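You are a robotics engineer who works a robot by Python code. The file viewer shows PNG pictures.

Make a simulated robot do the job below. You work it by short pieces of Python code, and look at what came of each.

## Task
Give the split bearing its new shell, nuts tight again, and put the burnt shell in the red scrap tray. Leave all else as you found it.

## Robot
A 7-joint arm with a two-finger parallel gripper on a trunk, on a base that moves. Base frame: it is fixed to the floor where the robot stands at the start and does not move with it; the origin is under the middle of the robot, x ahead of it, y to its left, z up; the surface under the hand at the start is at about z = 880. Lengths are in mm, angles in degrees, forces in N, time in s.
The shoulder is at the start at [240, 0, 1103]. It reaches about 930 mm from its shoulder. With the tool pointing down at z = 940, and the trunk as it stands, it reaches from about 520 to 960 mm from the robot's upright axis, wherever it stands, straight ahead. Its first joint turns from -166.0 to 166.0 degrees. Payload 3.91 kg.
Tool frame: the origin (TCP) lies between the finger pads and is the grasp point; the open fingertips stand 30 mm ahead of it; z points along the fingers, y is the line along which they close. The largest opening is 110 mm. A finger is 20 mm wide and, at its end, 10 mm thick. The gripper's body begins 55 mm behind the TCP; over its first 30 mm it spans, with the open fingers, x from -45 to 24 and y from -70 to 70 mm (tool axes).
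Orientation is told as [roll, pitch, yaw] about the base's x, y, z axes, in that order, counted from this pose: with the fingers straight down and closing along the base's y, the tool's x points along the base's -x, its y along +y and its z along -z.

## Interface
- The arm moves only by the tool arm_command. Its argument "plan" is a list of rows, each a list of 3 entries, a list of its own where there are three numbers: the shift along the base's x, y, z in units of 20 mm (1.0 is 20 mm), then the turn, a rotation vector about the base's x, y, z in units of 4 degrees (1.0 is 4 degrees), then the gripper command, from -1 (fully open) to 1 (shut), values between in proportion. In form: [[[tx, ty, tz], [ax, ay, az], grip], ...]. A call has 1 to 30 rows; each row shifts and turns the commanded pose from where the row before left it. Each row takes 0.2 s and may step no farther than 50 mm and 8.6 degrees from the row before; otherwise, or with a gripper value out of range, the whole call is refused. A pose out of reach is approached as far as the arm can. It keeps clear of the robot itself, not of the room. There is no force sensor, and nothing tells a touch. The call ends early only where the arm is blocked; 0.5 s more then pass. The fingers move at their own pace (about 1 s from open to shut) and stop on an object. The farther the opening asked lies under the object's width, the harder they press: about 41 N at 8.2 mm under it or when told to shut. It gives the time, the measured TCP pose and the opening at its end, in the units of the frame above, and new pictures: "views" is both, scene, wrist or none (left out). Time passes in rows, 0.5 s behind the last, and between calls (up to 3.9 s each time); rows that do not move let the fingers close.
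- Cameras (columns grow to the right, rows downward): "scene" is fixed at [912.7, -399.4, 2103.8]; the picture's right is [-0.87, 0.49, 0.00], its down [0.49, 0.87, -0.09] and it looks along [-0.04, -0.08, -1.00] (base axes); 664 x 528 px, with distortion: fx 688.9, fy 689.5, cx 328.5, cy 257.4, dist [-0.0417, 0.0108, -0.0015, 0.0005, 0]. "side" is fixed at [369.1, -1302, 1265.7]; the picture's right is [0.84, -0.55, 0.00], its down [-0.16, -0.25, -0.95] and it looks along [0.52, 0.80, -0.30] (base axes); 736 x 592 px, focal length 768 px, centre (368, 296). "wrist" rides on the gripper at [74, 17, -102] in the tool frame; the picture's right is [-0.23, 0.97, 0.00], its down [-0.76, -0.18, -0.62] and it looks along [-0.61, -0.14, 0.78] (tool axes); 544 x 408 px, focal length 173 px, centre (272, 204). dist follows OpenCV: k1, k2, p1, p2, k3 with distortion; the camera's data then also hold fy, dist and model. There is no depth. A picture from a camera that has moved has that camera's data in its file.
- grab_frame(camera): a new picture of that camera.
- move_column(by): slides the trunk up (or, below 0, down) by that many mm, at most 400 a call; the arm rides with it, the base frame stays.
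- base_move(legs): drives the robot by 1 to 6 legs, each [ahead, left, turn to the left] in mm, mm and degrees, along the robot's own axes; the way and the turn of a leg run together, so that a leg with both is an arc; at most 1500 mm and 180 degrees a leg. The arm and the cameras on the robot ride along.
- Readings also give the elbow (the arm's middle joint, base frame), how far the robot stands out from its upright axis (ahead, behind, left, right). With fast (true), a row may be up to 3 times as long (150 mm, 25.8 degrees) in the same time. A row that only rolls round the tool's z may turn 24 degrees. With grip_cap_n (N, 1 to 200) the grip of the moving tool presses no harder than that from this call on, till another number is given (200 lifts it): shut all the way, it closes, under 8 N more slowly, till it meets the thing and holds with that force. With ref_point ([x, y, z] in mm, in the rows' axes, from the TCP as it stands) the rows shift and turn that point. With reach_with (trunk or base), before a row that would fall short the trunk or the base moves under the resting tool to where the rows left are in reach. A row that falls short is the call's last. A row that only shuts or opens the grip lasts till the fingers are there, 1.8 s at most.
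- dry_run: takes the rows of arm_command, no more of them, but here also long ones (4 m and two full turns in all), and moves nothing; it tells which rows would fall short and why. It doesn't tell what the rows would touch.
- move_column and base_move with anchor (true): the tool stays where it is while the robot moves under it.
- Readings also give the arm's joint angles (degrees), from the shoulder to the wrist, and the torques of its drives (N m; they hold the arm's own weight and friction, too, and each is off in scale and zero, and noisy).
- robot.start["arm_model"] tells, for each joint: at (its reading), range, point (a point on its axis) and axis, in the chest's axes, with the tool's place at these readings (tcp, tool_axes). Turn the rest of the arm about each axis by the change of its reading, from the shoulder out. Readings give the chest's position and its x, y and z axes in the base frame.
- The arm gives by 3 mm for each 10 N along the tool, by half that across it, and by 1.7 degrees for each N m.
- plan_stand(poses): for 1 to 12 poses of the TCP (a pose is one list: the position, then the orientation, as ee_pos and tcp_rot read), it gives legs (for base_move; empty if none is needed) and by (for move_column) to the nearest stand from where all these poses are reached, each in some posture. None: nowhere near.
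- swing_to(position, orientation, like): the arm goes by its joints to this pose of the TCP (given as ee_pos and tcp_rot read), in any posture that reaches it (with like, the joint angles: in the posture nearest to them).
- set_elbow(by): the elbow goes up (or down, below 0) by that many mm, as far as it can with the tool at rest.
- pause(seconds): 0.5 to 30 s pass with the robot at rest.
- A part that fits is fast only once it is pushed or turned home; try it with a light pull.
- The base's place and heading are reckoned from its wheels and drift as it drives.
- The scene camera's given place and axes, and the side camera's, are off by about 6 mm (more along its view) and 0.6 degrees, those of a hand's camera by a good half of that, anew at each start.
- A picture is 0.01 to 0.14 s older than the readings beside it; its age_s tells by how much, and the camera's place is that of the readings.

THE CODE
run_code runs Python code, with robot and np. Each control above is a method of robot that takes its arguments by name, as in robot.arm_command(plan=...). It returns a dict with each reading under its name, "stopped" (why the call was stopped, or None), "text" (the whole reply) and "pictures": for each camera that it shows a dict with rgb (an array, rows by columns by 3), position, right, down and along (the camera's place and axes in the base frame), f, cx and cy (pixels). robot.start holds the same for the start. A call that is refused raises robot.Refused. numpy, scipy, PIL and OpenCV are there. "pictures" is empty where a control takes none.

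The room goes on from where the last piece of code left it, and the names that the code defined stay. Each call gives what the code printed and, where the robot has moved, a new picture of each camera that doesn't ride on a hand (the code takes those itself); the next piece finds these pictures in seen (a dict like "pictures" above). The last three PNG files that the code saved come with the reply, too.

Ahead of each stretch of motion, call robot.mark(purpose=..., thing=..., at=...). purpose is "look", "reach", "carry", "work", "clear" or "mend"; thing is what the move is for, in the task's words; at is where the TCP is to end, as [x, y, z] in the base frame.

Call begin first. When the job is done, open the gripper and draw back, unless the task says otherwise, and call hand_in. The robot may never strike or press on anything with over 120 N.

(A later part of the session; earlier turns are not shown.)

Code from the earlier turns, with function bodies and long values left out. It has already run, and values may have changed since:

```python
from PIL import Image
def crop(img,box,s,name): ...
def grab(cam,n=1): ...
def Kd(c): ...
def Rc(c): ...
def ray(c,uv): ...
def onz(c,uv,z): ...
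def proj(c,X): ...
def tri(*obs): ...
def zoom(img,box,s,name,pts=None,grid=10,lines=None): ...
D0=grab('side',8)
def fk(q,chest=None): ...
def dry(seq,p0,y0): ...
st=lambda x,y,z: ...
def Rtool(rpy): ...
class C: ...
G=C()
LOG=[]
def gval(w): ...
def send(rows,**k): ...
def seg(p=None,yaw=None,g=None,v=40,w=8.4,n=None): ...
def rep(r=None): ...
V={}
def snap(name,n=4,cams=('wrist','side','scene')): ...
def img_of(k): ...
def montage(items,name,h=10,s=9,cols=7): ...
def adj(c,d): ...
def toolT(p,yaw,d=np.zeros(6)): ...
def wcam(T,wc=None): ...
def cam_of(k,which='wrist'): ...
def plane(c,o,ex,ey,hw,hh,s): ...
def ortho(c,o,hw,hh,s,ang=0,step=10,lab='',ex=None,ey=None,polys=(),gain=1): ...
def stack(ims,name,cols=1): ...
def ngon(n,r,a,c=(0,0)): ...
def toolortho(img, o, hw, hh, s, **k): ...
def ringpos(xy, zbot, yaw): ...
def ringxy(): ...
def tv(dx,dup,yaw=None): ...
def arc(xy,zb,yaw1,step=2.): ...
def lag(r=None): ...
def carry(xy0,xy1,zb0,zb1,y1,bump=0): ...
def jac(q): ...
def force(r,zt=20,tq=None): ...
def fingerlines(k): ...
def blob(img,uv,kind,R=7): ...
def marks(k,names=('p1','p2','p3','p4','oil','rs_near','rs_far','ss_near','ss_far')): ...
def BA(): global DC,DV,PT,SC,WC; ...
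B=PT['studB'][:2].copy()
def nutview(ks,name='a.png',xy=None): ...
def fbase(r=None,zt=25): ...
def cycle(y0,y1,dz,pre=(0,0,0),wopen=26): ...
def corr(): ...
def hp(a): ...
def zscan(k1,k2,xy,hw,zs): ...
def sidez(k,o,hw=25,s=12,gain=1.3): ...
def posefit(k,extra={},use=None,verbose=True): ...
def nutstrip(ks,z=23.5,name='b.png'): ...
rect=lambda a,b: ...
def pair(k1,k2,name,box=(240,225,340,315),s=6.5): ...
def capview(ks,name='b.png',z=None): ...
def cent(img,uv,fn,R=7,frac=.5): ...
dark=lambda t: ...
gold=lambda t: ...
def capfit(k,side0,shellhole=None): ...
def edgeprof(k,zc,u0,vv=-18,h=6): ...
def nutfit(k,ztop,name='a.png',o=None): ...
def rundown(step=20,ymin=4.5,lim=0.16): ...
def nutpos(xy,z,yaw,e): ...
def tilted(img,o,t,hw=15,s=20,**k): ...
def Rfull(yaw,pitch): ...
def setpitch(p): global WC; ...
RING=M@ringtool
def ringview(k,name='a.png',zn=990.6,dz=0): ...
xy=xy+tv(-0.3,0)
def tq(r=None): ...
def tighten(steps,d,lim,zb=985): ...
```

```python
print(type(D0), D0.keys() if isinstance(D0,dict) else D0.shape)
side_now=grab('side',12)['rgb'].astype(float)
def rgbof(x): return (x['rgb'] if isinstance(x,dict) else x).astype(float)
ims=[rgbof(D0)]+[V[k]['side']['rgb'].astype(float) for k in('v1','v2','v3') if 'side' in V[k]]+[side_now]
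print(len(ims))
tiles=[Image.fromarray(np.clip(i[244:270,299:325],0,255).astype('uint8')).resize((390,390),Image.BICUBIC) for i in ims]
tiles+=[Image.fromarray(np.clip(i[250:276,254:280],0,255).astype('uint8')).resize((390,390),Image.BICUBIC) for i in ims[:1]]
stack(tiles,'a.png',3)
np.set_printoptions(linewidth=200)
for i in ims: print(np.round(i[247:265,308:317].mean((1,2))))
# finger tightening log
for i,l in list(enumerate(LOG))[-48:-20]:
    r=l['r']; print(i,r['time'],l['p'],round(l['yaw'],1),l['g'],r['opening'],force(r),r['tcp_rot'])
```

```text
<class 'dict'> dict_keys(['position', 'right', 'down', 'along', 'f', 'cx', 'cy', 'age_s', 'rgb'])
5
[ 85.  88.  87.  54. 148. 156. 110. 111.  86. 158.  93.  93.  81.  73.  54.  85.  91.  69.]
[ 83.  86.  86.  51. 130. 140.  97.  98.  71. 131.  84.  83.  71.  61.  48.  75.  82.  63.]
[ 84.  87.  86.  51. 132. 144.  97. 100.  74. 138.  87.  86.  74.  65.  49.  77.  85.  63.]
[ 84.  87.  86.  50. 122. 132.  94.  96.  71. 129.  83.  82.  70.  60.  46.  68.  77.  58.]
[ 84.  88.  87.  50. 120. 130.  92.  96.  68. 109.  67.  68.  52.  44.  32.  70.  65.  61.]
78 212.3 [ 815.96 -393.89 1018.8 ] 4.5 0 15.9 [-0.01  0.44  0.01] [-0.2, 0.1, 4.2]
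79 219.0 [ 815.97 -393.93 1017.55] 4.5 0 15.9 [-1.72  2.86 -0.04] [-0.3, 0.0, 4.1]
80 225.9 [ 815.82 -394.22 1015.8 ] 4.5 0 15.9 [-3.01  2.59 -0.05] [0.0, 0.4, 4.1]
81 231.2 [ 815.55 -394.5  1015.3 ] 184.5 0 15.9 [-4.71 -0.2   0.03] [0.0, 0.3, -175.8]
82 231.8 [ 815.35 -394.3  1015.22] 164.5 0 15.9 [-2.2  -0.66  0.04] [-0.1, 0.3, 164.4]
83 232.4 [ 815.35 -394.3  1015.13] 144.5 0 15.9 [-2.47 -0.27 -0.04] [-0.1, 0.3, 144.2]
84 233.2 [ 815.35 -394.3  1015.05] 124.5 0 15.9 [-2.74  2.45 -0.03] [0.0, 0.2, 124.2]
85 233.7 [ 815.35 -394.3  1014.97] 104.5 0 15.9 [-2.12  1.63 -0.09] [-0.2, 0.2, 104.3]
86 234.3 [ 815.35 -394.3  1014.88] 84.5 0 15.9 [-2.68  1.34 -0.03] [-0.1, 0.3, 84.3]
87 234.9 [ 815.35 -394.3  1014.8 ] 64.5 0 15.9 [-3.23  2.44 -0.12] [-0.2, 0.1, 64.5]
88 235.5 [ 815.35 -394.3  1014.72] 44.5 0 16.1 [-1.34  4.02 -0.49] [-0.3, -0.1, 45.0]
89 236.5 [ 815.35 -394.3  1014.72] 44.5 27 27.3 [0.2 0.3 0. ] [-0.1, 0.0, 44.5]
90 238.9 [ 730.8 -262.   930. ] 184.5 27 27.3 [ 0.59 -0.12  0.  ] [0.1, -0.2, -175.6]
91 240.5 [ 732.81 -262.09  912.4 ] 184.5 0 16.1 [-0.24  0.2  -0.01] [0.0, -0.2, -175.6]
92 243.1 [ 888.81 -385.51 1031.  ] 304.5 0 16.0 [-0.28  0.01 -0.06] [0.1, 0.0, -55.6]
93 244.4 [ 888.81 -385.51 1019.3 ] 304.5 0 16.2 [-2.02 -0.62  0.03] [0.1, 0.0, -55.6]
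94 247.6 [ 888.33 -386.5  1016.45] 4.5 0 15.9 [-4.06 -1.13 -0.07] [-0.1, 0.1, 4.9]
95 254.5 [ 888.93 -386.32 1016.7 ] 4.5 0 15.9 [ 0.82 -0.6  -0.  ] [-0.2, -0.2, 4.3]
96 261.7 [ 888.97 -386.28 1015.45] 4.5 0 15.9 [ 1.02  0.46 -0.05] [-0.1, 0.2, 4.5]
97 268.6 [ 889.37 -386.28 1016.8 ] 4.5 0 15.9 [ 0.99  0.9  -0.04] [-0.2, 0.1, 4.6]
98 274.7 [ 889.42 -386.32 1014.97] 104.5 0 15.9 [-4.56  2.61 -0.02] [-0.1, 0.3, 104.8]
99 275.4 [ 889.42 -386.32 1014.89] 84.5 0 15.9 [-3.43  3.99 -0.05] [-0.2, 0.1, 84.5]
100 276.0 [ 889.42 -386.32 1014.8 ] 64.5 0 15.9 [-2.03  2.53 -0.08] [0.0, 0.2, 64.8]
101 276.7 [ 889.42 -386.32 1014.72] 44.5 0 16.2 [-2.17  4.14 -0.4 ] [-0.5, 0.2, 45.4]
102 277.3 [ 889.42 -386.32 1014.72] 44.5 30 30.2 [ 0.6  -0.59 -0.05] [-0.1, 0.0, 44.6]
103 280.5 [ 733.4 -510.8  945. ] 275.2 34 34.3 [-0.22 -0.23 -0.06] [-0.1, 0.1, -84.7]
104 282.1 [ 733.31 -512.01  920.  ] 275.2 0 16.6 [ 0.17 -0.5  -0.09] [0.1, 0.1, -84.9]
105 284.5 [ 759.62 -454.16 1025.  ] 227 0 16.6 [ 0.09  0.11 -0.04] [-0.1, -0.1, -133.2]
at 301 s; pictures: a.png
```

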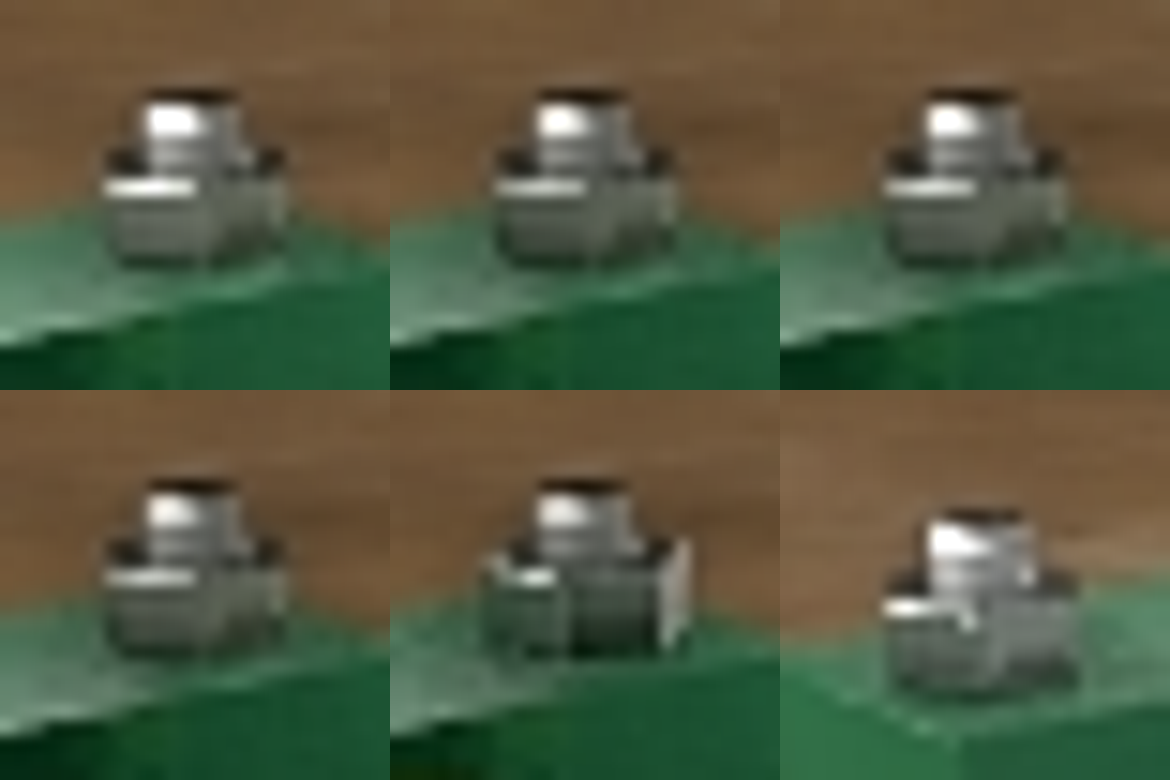

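```python
robot.mark(purpose='work',thing='check the near nut with a light pull on the spanner',at=[float(x) for x in ringpos(xy,985,182)])
send(arc(xy,985,182,3.3)); rep(); f=force(G.r); print(f, 'T',f[1]*0.0805+f[2])
snap('x8',6); ringview('x8','a.png')
```

```text
t 302.2 cmd [ 735.75 -396.42 1013.52] 182.0 | err [1.25 4.52 0.28] rot [-0.3, -5.9] -1.6 open 17.2 
   q [-87.3, 104.4, 76.8, 128.1, 66.7, 95.8, -43.6] tq [4.7, 8.85, -8.6, -4.17, -2.26, -2.35, -0.71] chest [320.4, -517.2, 1101.3]
[ 0.31 13.89  0.67] T 1.791954862648409
at 302 s; pictures: scene, side, a.png
```

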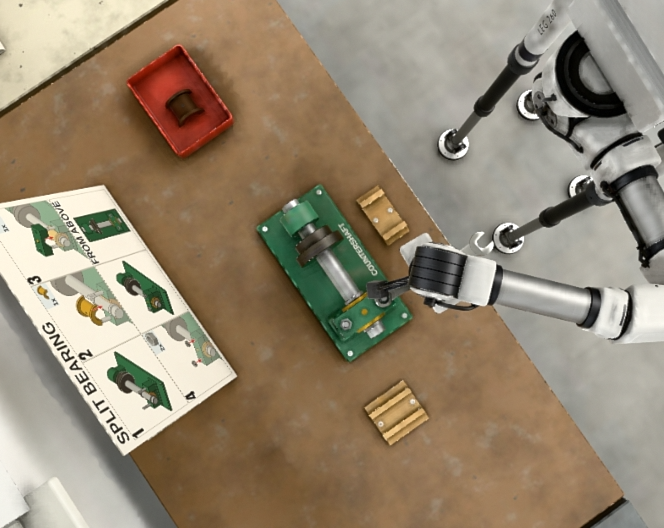

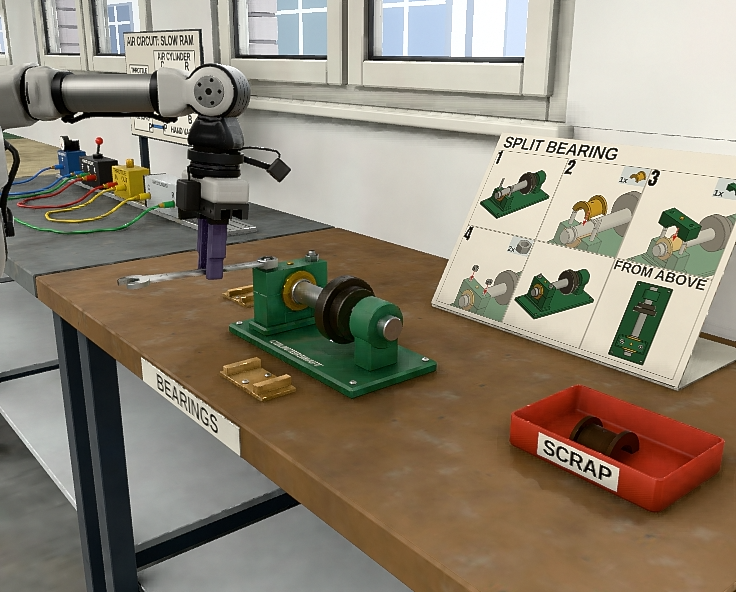

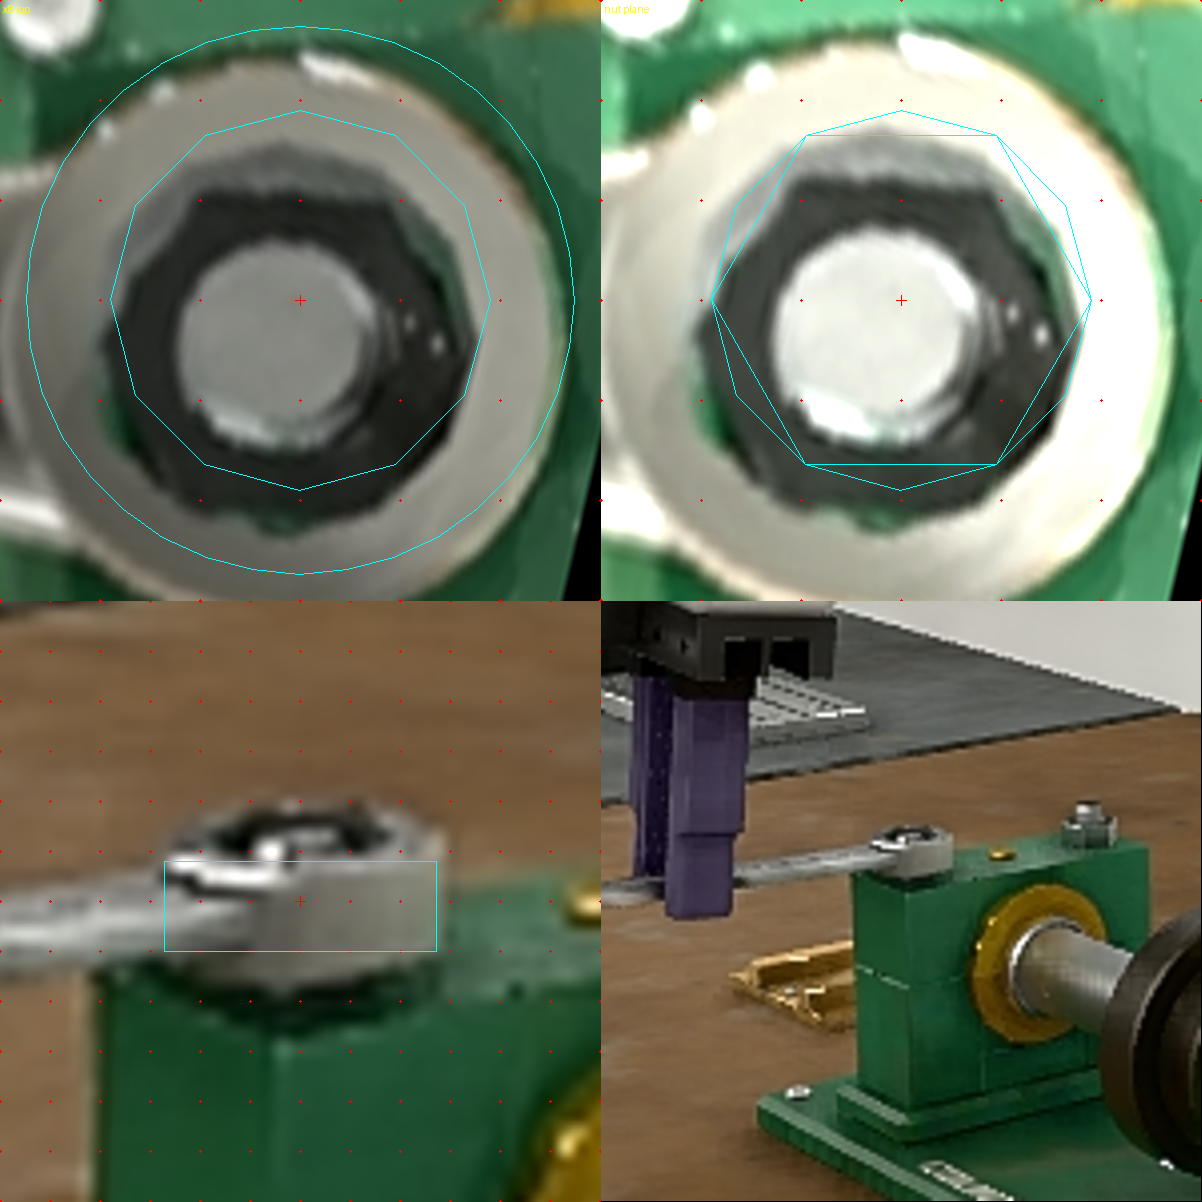

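```python
robot.mark(purpose='carry',thing='spanner from the near nut to the far nut',at=[float(x) for x in ringpos(B,994,107)])
rows=arc(xy,985,176,3.1)+seg(ringpos(xy,992,176),n=2)+seg(ringpos(xy,1008,176),n=1)
send(rows); rep(); print(force(G.r))
snap('x9',6); ringview('x9','a.png')
```

```text
t 303.7 cmd [ 735.93 -387.99 1036.52] 176.0 | err [ 0.67 -0.81 -0.02] rot [0.1, -5.9] 0.1 open 16.9 
   q [-87.8, 105.1, 73.6, 126.6, 64.4, 98.2, -38.4] tq [1.02, 9.67, -7.82, -7.0, -0.28, 0.03, -0.06] chest [320.8, -517.1, 1102.3]
[-1.05  0.38  0.02]
at 304 s; pictures: scene, side, a.png
```

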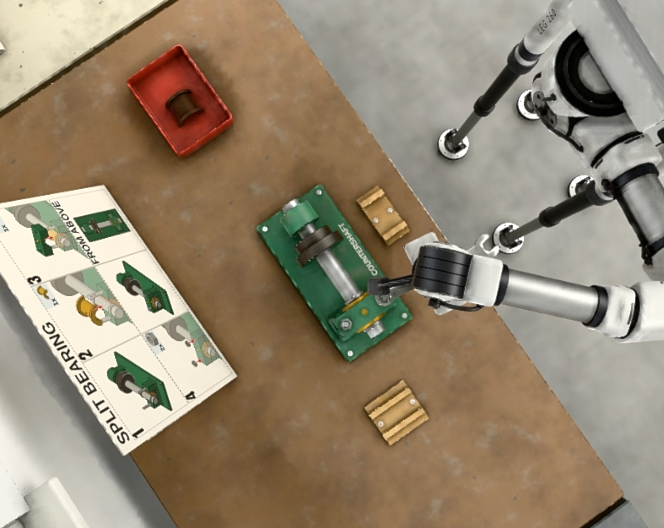

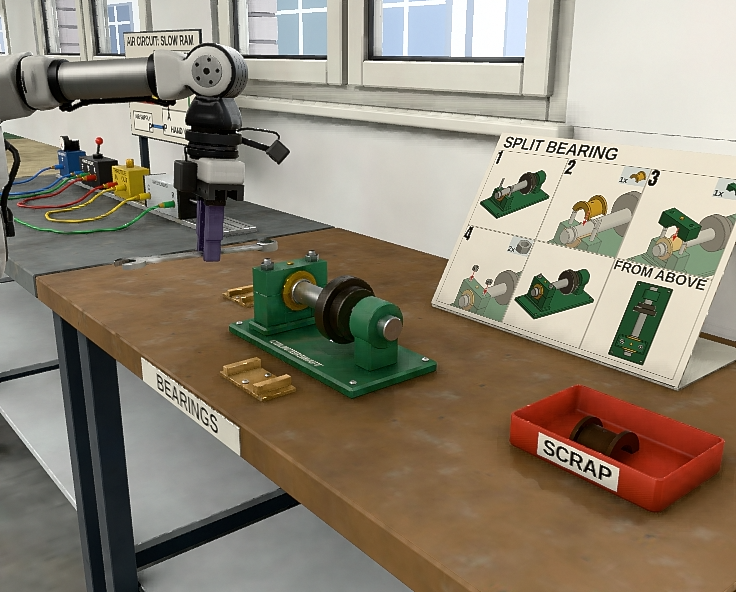

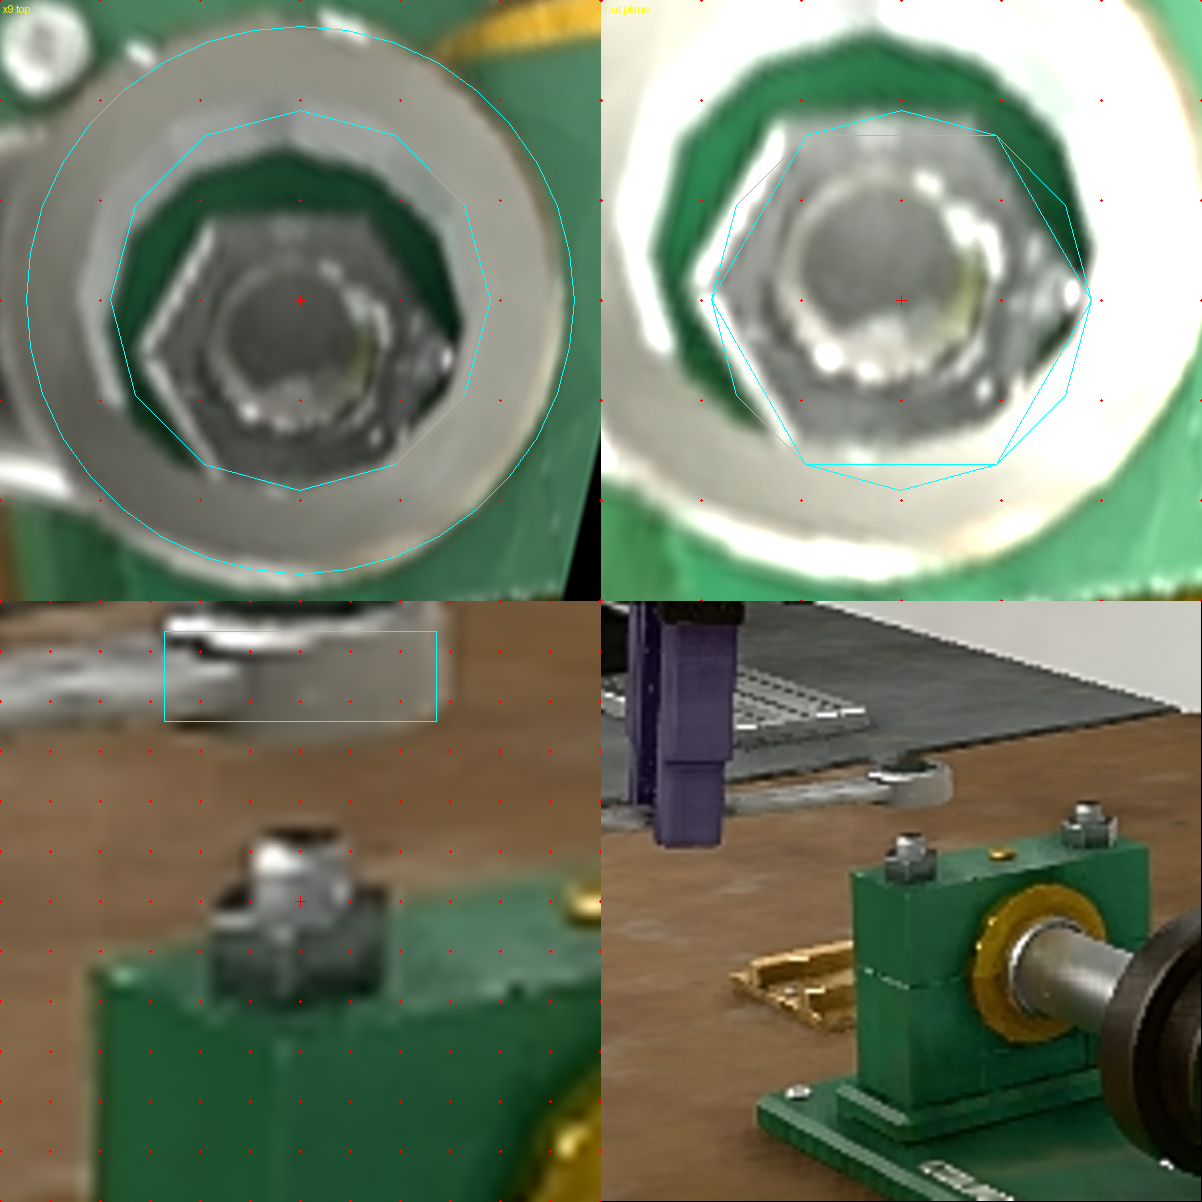

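```python
xyA=ringxy().copy()
RING=RING+np.array([-0.6,0,0])
xy=np.array(B[:2],float)
rows=carry(ringxy(),xy,1008,1004,107,bump=3)+seg(ringpos(xy,994,107),n=2)
d=robot.dry_run(plan=rows); print(d['text'][:300])
send(rows); rep(); print(force(G.r))
snap('y0',6); ringview('y0','a.png')
```

```text
every row is in reach
t 306.2 cmd [ 866.5  -310.13 1022.52] 107.0 | err [0.6  2.23 2.28] rot [-0.1, -6.0] -0.1 open 16.9 
   q [-75.7, 102.8, 81.9, 102.5, 80.0, 99.0, 45.0] tq [0.9, 12.5, -9.28, -5.07, -0.03, 0.06, -0.12] chest [321.0, -518.6, 1104.5]
[-0.59  0.38  0.08]
at 306 s; pictures: scene, side, a.png
```

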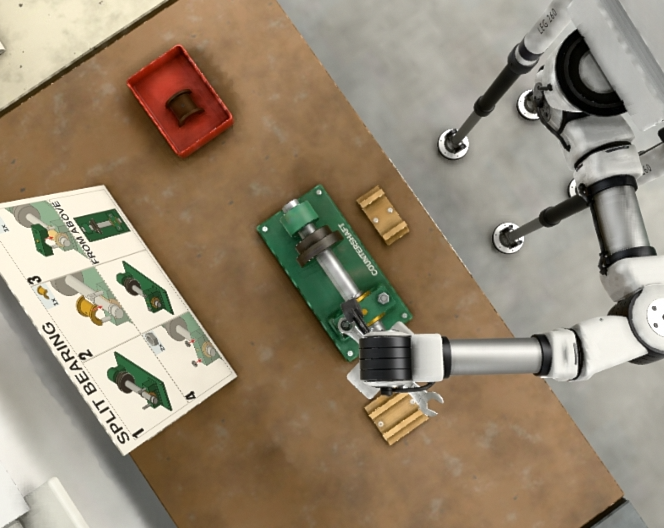

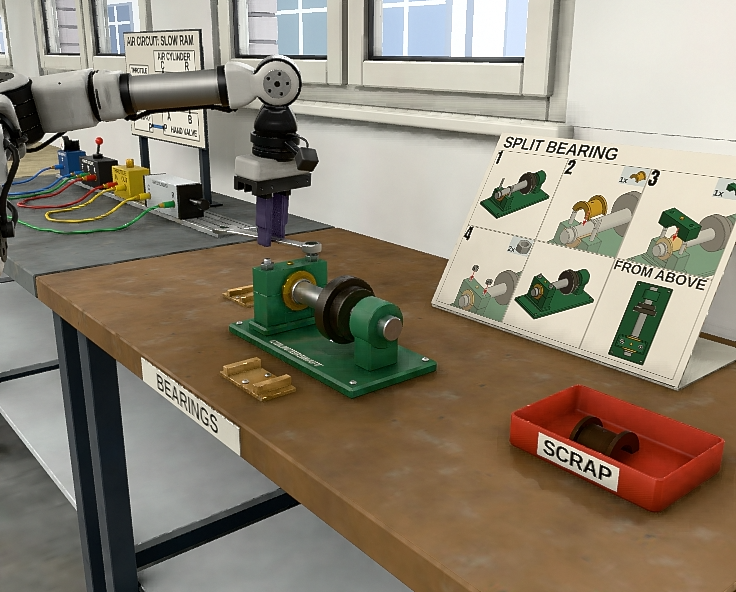

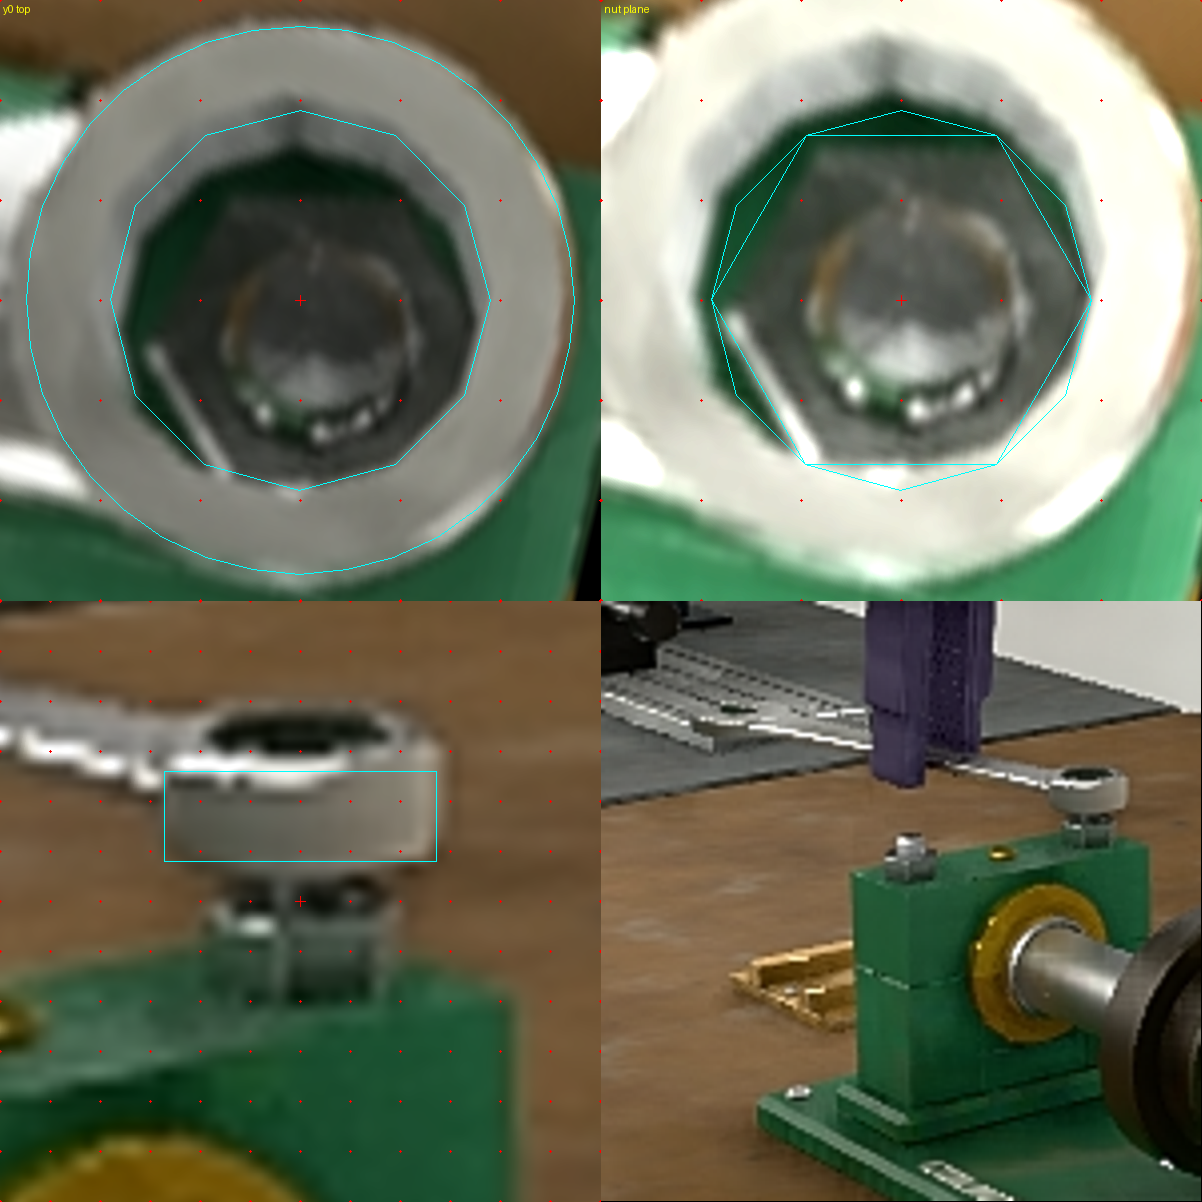

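```python
robot.mark(purpose='work',thing='spanner onto the far nut',at=[float(x) for x in ringpos(xy,985,107)])
xy=xy+tv(0.6,-0.4)
send(seg(ringpos(xy,991.5,106.5),106.5,n=1)); rep(); print(force(G.r),xy)
snap('y1',6); ringview('y1','a.png',dz=G.r['ee_pos'][2]-G.p[2])
```

```text
t 306.7 cmd [ 866.96 -310.62 1020.02] 106.5 | err [-0.46  0.22  1.08] rot [-0.2, -5.8] 0.0 open 16.9 
   q [-75.5, 102.5, 82.2, 102.6, 80.3, 98.8, 45.3] tq [0.38, 12.27, -8.88, -6.04, 0.01, -0.05, 0.01] chest [320.9, -518.7, 1104.6]
[-0.44 -0.1  -0.05] [ 889.36 -387.31]
at 307 s; pictures: scene, side, a.png
```

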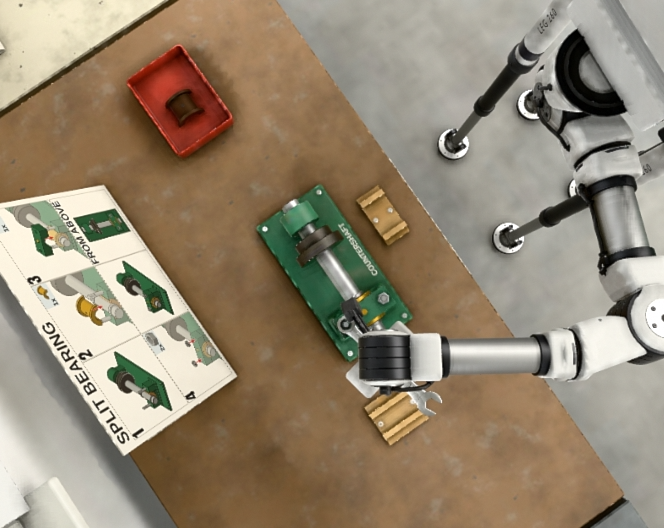

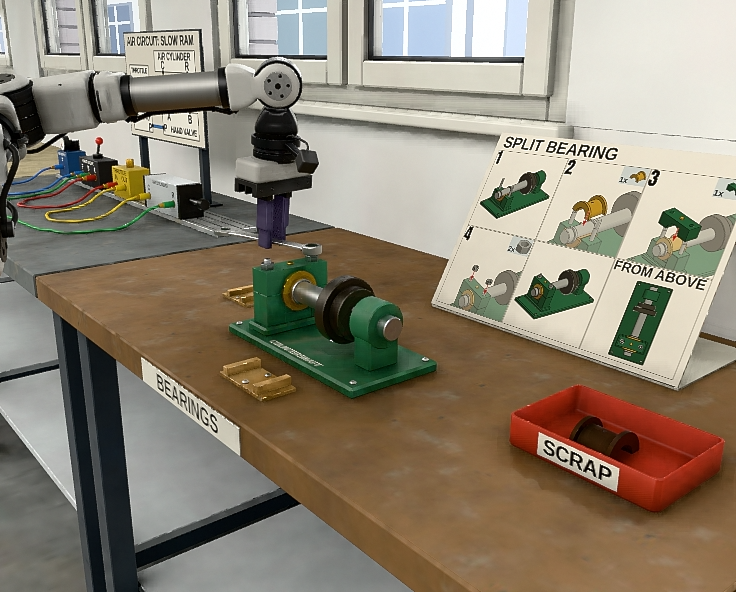

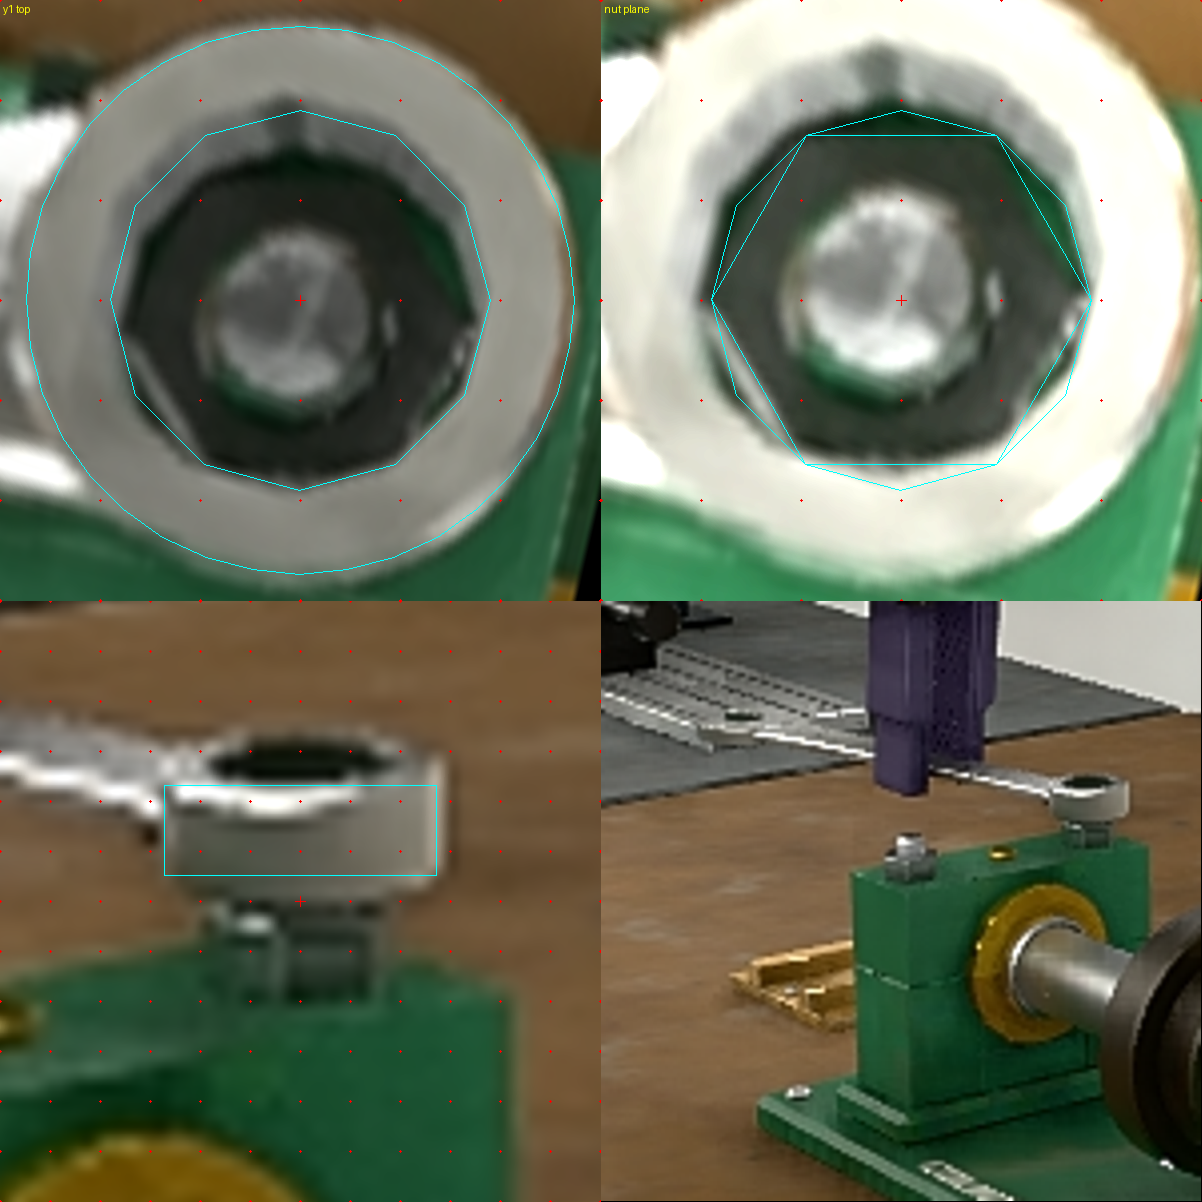

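```python
xy=xy+tv(-0.4,0)
send(seg(ringpos(xy,988,106.5),106.5,n=2)); rep(); print(force(G.r),xy)
snap('y2',6); ringview('y2','a.png',dz=G.r['ee_pos'][2]-G.p[2])
```

```text
t 307.5 cmd [ 866.85 -310.23 1016.52] 106.5 | err [0.15 0.63 1.28] rot [-0.2, -5.7] 0.1 open 16.9 
   q [-75.7, 102.2, 82.4, 102.9, 80.5, 98.5, 45.2] tq [1.02, 12.26, -8.31, -5.55, 0.07, 0.13, -0.07] chest [320.8, -518.7, 1104.6]
[-1.15  0.28  0.03] [ 889.25 -386.93]
at 308 s; pictures: scene, side, a.png
```

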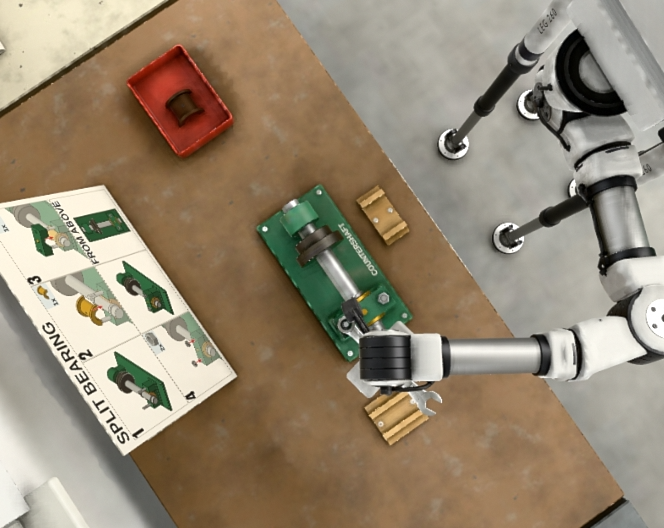

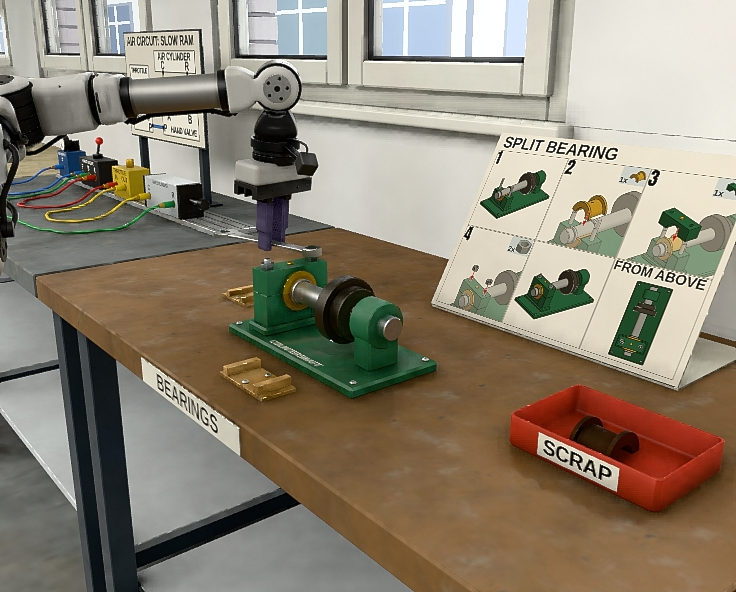

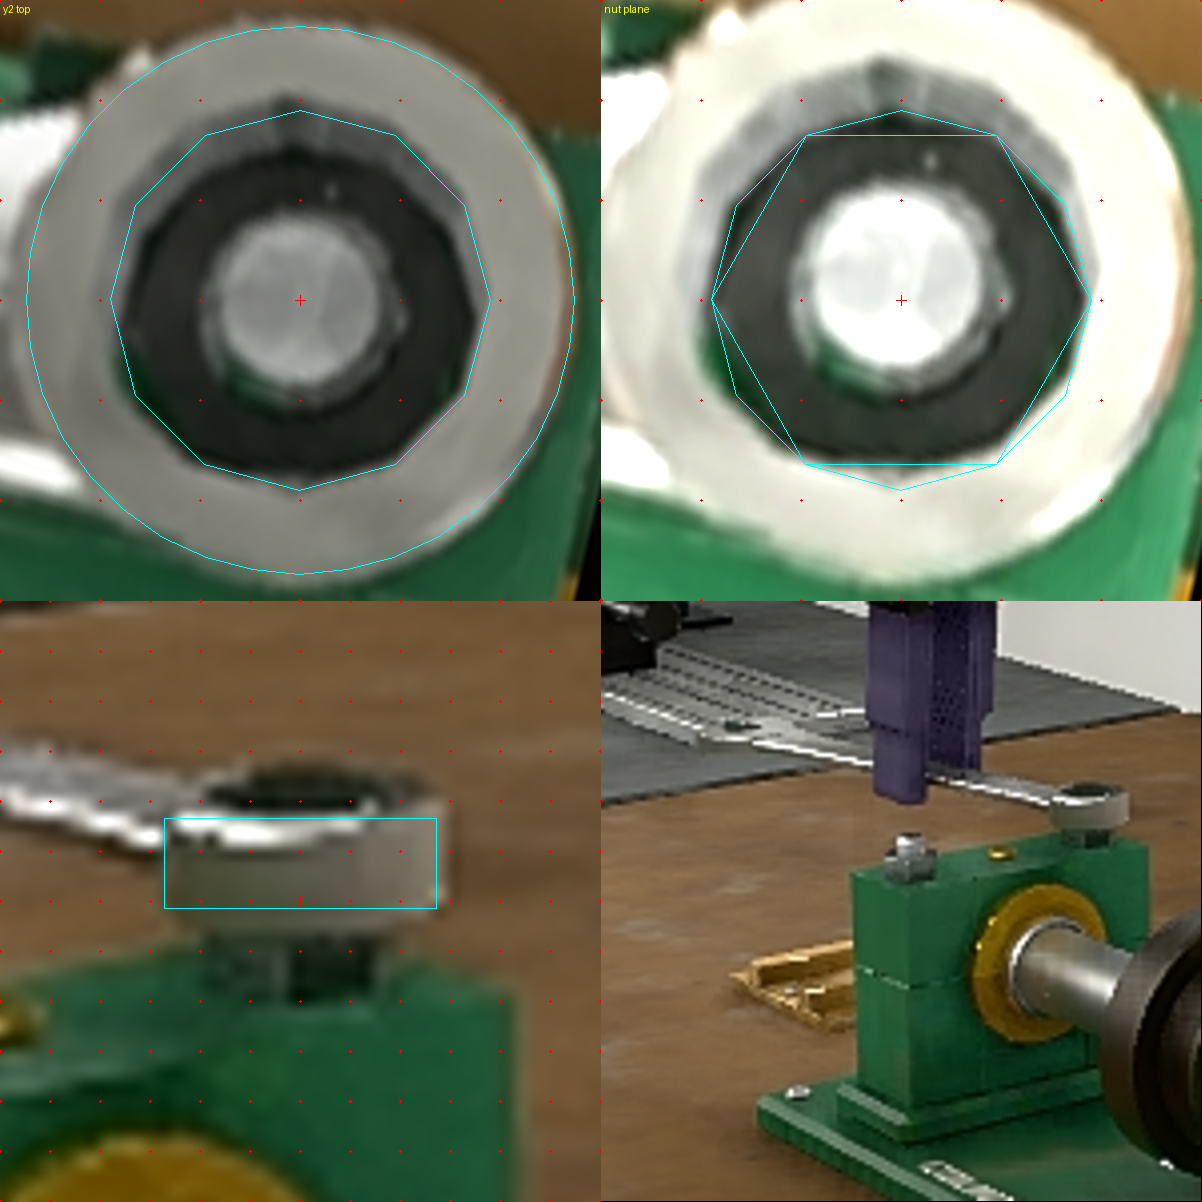

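```python
send(seg(ringpos(xy,984,106.5),106.5,n=2)); rep(); print(force(G.r),xy)
snap('y3',6); ringview('y3','a.png',dz=G.r['ee_pos'][2]-G.p[2])
```

```text
t 308.2 cmd [ 866.85 -310.23 1012.52] 106.5 | err [-0.55  0.63  0.58] rot [-0.2, -5.8] 0.0 open 16.9 
   q [-75.6, 102.0, 82.8, 103.0, 80.8, 98.2, 45.1] tq [0.23, 12.47, -9.39, -4.93, 0.08, -0.05, -0.01] chest [320.9, -518.7, 1104.6]
[-0.65 -0.32 -0.03] [ 889.25 -386.93]
at 308 s; pictures: scene, side, a.png
```

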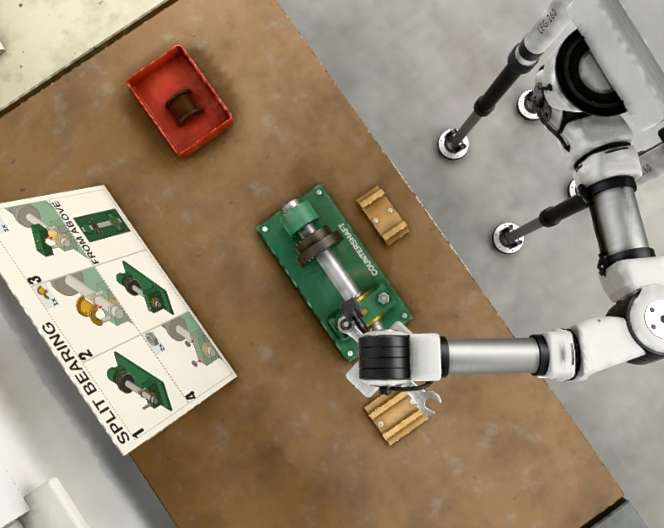

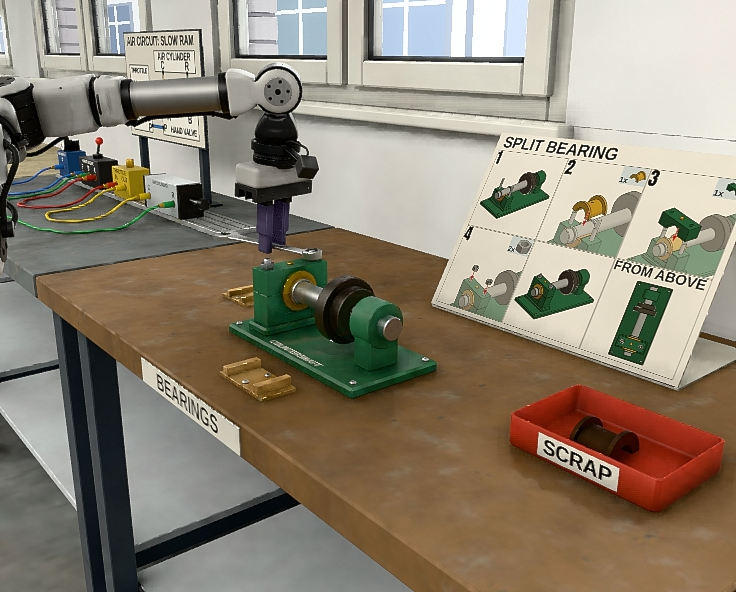

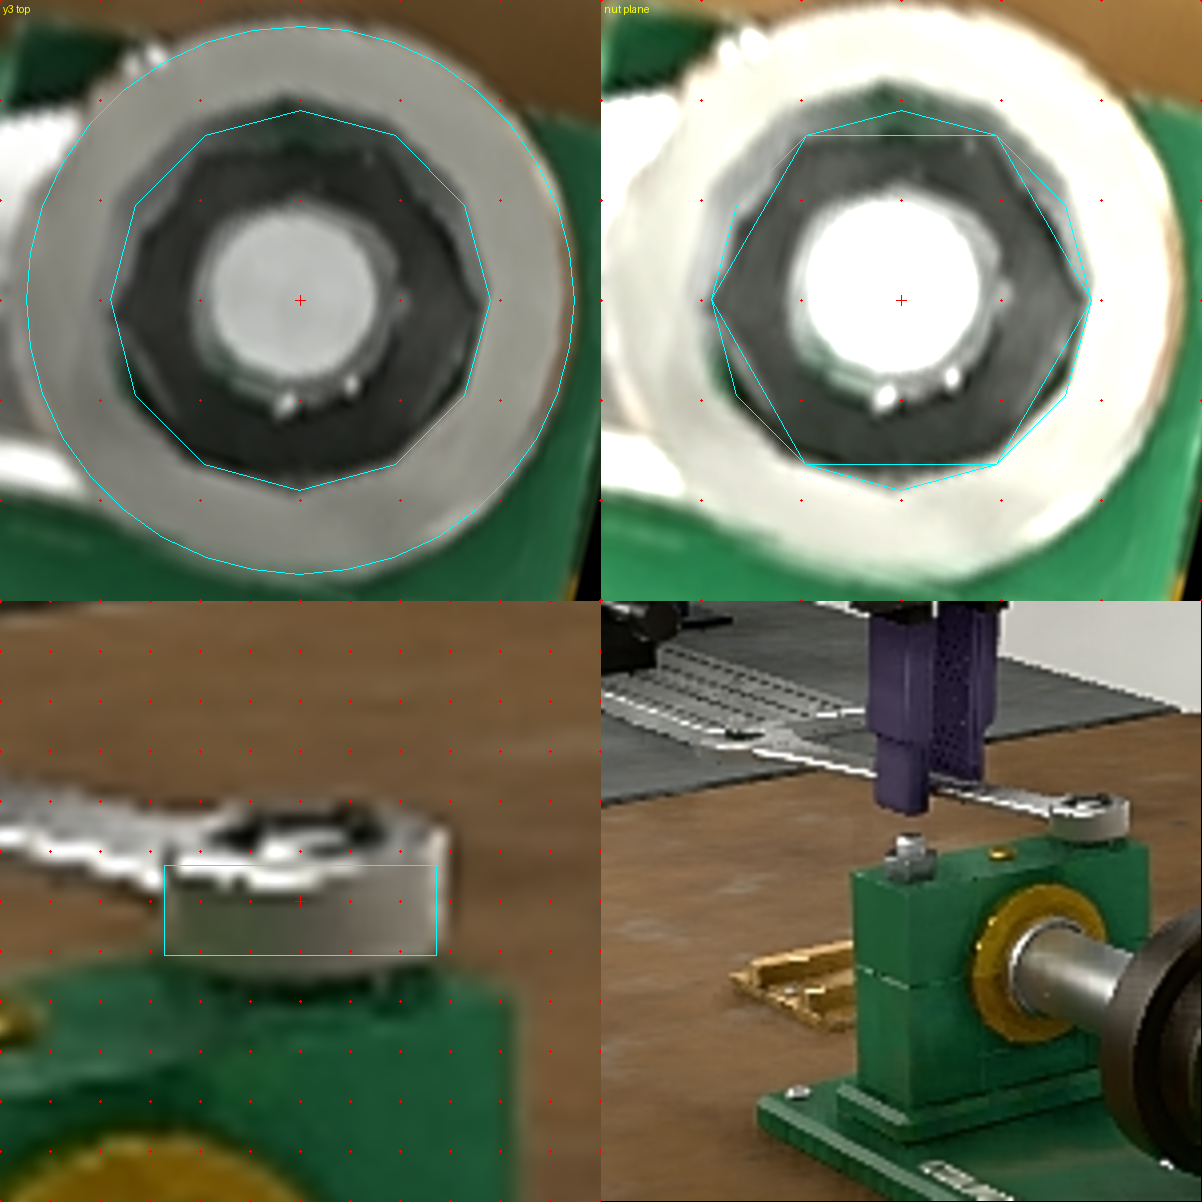

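```python
robot.mark(purpose='work',thing='tighten the far nut with the spanner',at=[float(x) for x in ringpos(xy,984.3,46)])
tighten(1,30,1.9,zb=984.3)
tighten(1,20,2.2,zb=984.3)
f=force(G.r)
if -(f[1]*0.0805+f[2])<2.25: tighten(2,5,2.3,zb=984.3)
snap('y4',6); ringview('y4','a.png',dz=G.r['ee_pos'][2]-G.p[2])
```

```text
76.5 T 1.40 [ -5.36 -10.14  -0.58] err [-2.19  0.51  0.18] [0.5, -5.8] 1.2 16.9 [2.4, 13.59, -9.9, -5.6, 1.59, -2.07, 0.54]
56.5 T 1.79 [ -7.33 -11.68  -0.85] err [-2.5   2.77  1.98] [0.6, -5.6] 2.0 17.1 [5.61, 13.9, -10.9, -4.67, 1.23, -2.95, 0.81]
51.5 T 1.94 [ -6.46 -13.1   -0.88] err [-3.52  2.69  1.58] [0.8, -5.7] 2.1 17.2 [8.54, 14.07, -11.22, -3.49, 0.75, -3.34, 0.84]
46.5 T 2.16 [ -5.25 -15.76  -0.9 ] err [-5.27  4.68  1.38] [1.1, -5.7] 2.4 17.6 [8.87, 13.88, -12.39, -2.78, 0.08, -3.92, 0.85]
at 314 s; pictures: scene, side, a.png
```

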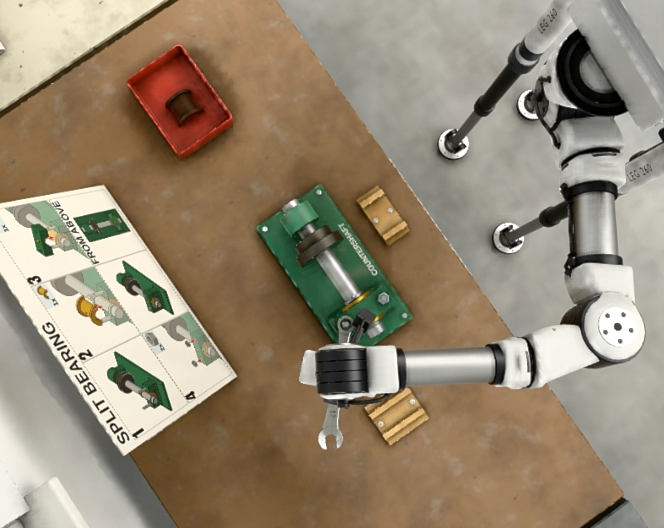

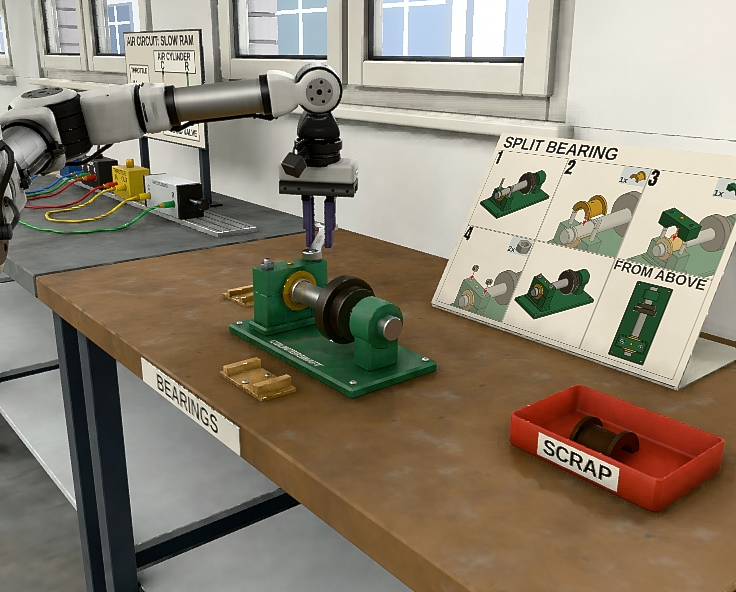

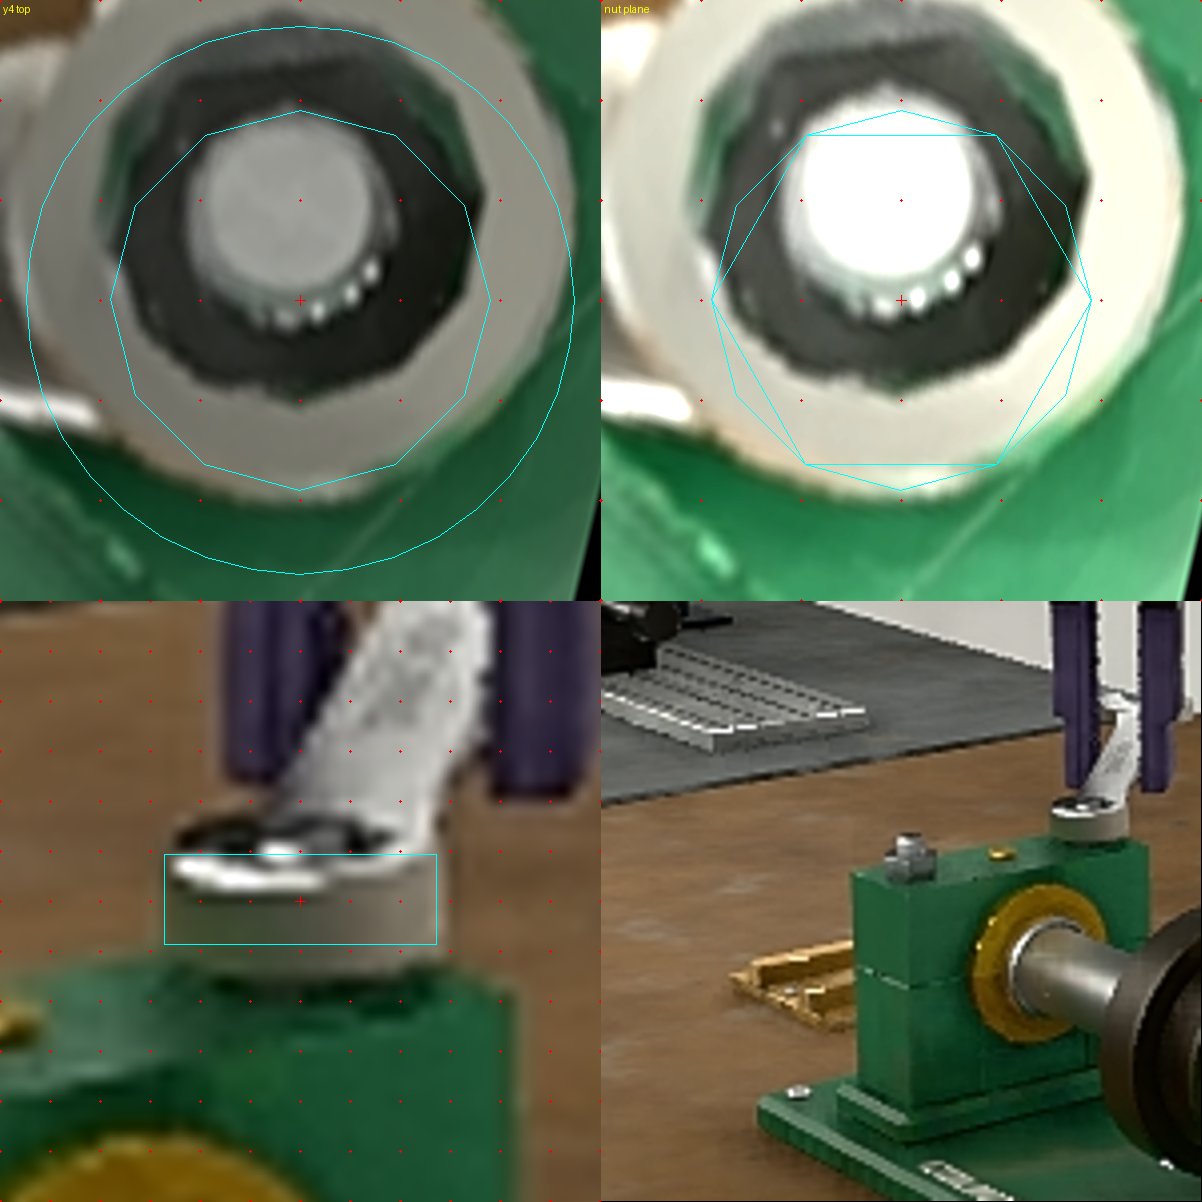

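```python
tighten(1,3,3,zb=984.3)
robot.mark(purpose='clear',thing='spanner off the far nut',at=[float(x) for x in ringpos(xy,1010,54)])
send(arc(xy,984.6,54,3.6)); rep(); print(force(G.r))
snap('y5',6); ringview('y5','a.png',dz=G.r['ee_pos'][2]-G.p[2])
```

```text
43.5 T 2.25 [ -5.41 -16.37  -0.94] err [-4.21  5.25  1.08] [1.0, -5.6] 2.2 17.6 [11.99, 13.66, -11.56, -2.7, -0.12, -4.07, 0.89]
t 316.1 cmd [ 936.46 -322.46 1013.12] 54.0 | err [-0.26  0.16  0.28] rot [0.0, -5.9] -0.1 open 16.8 
   q [-67.2, 99.9, 82.8, 93.0, 85.7, 95.5, 99.5] tq [1.81, 14.6, -10.21, -5.05, -0.06, -0.46, -0.2] chest [320.3, -518.2, 1104.8]
[-0.24 -1.66  0.16]
at 316 s; pictures: scene, side, a.png
```

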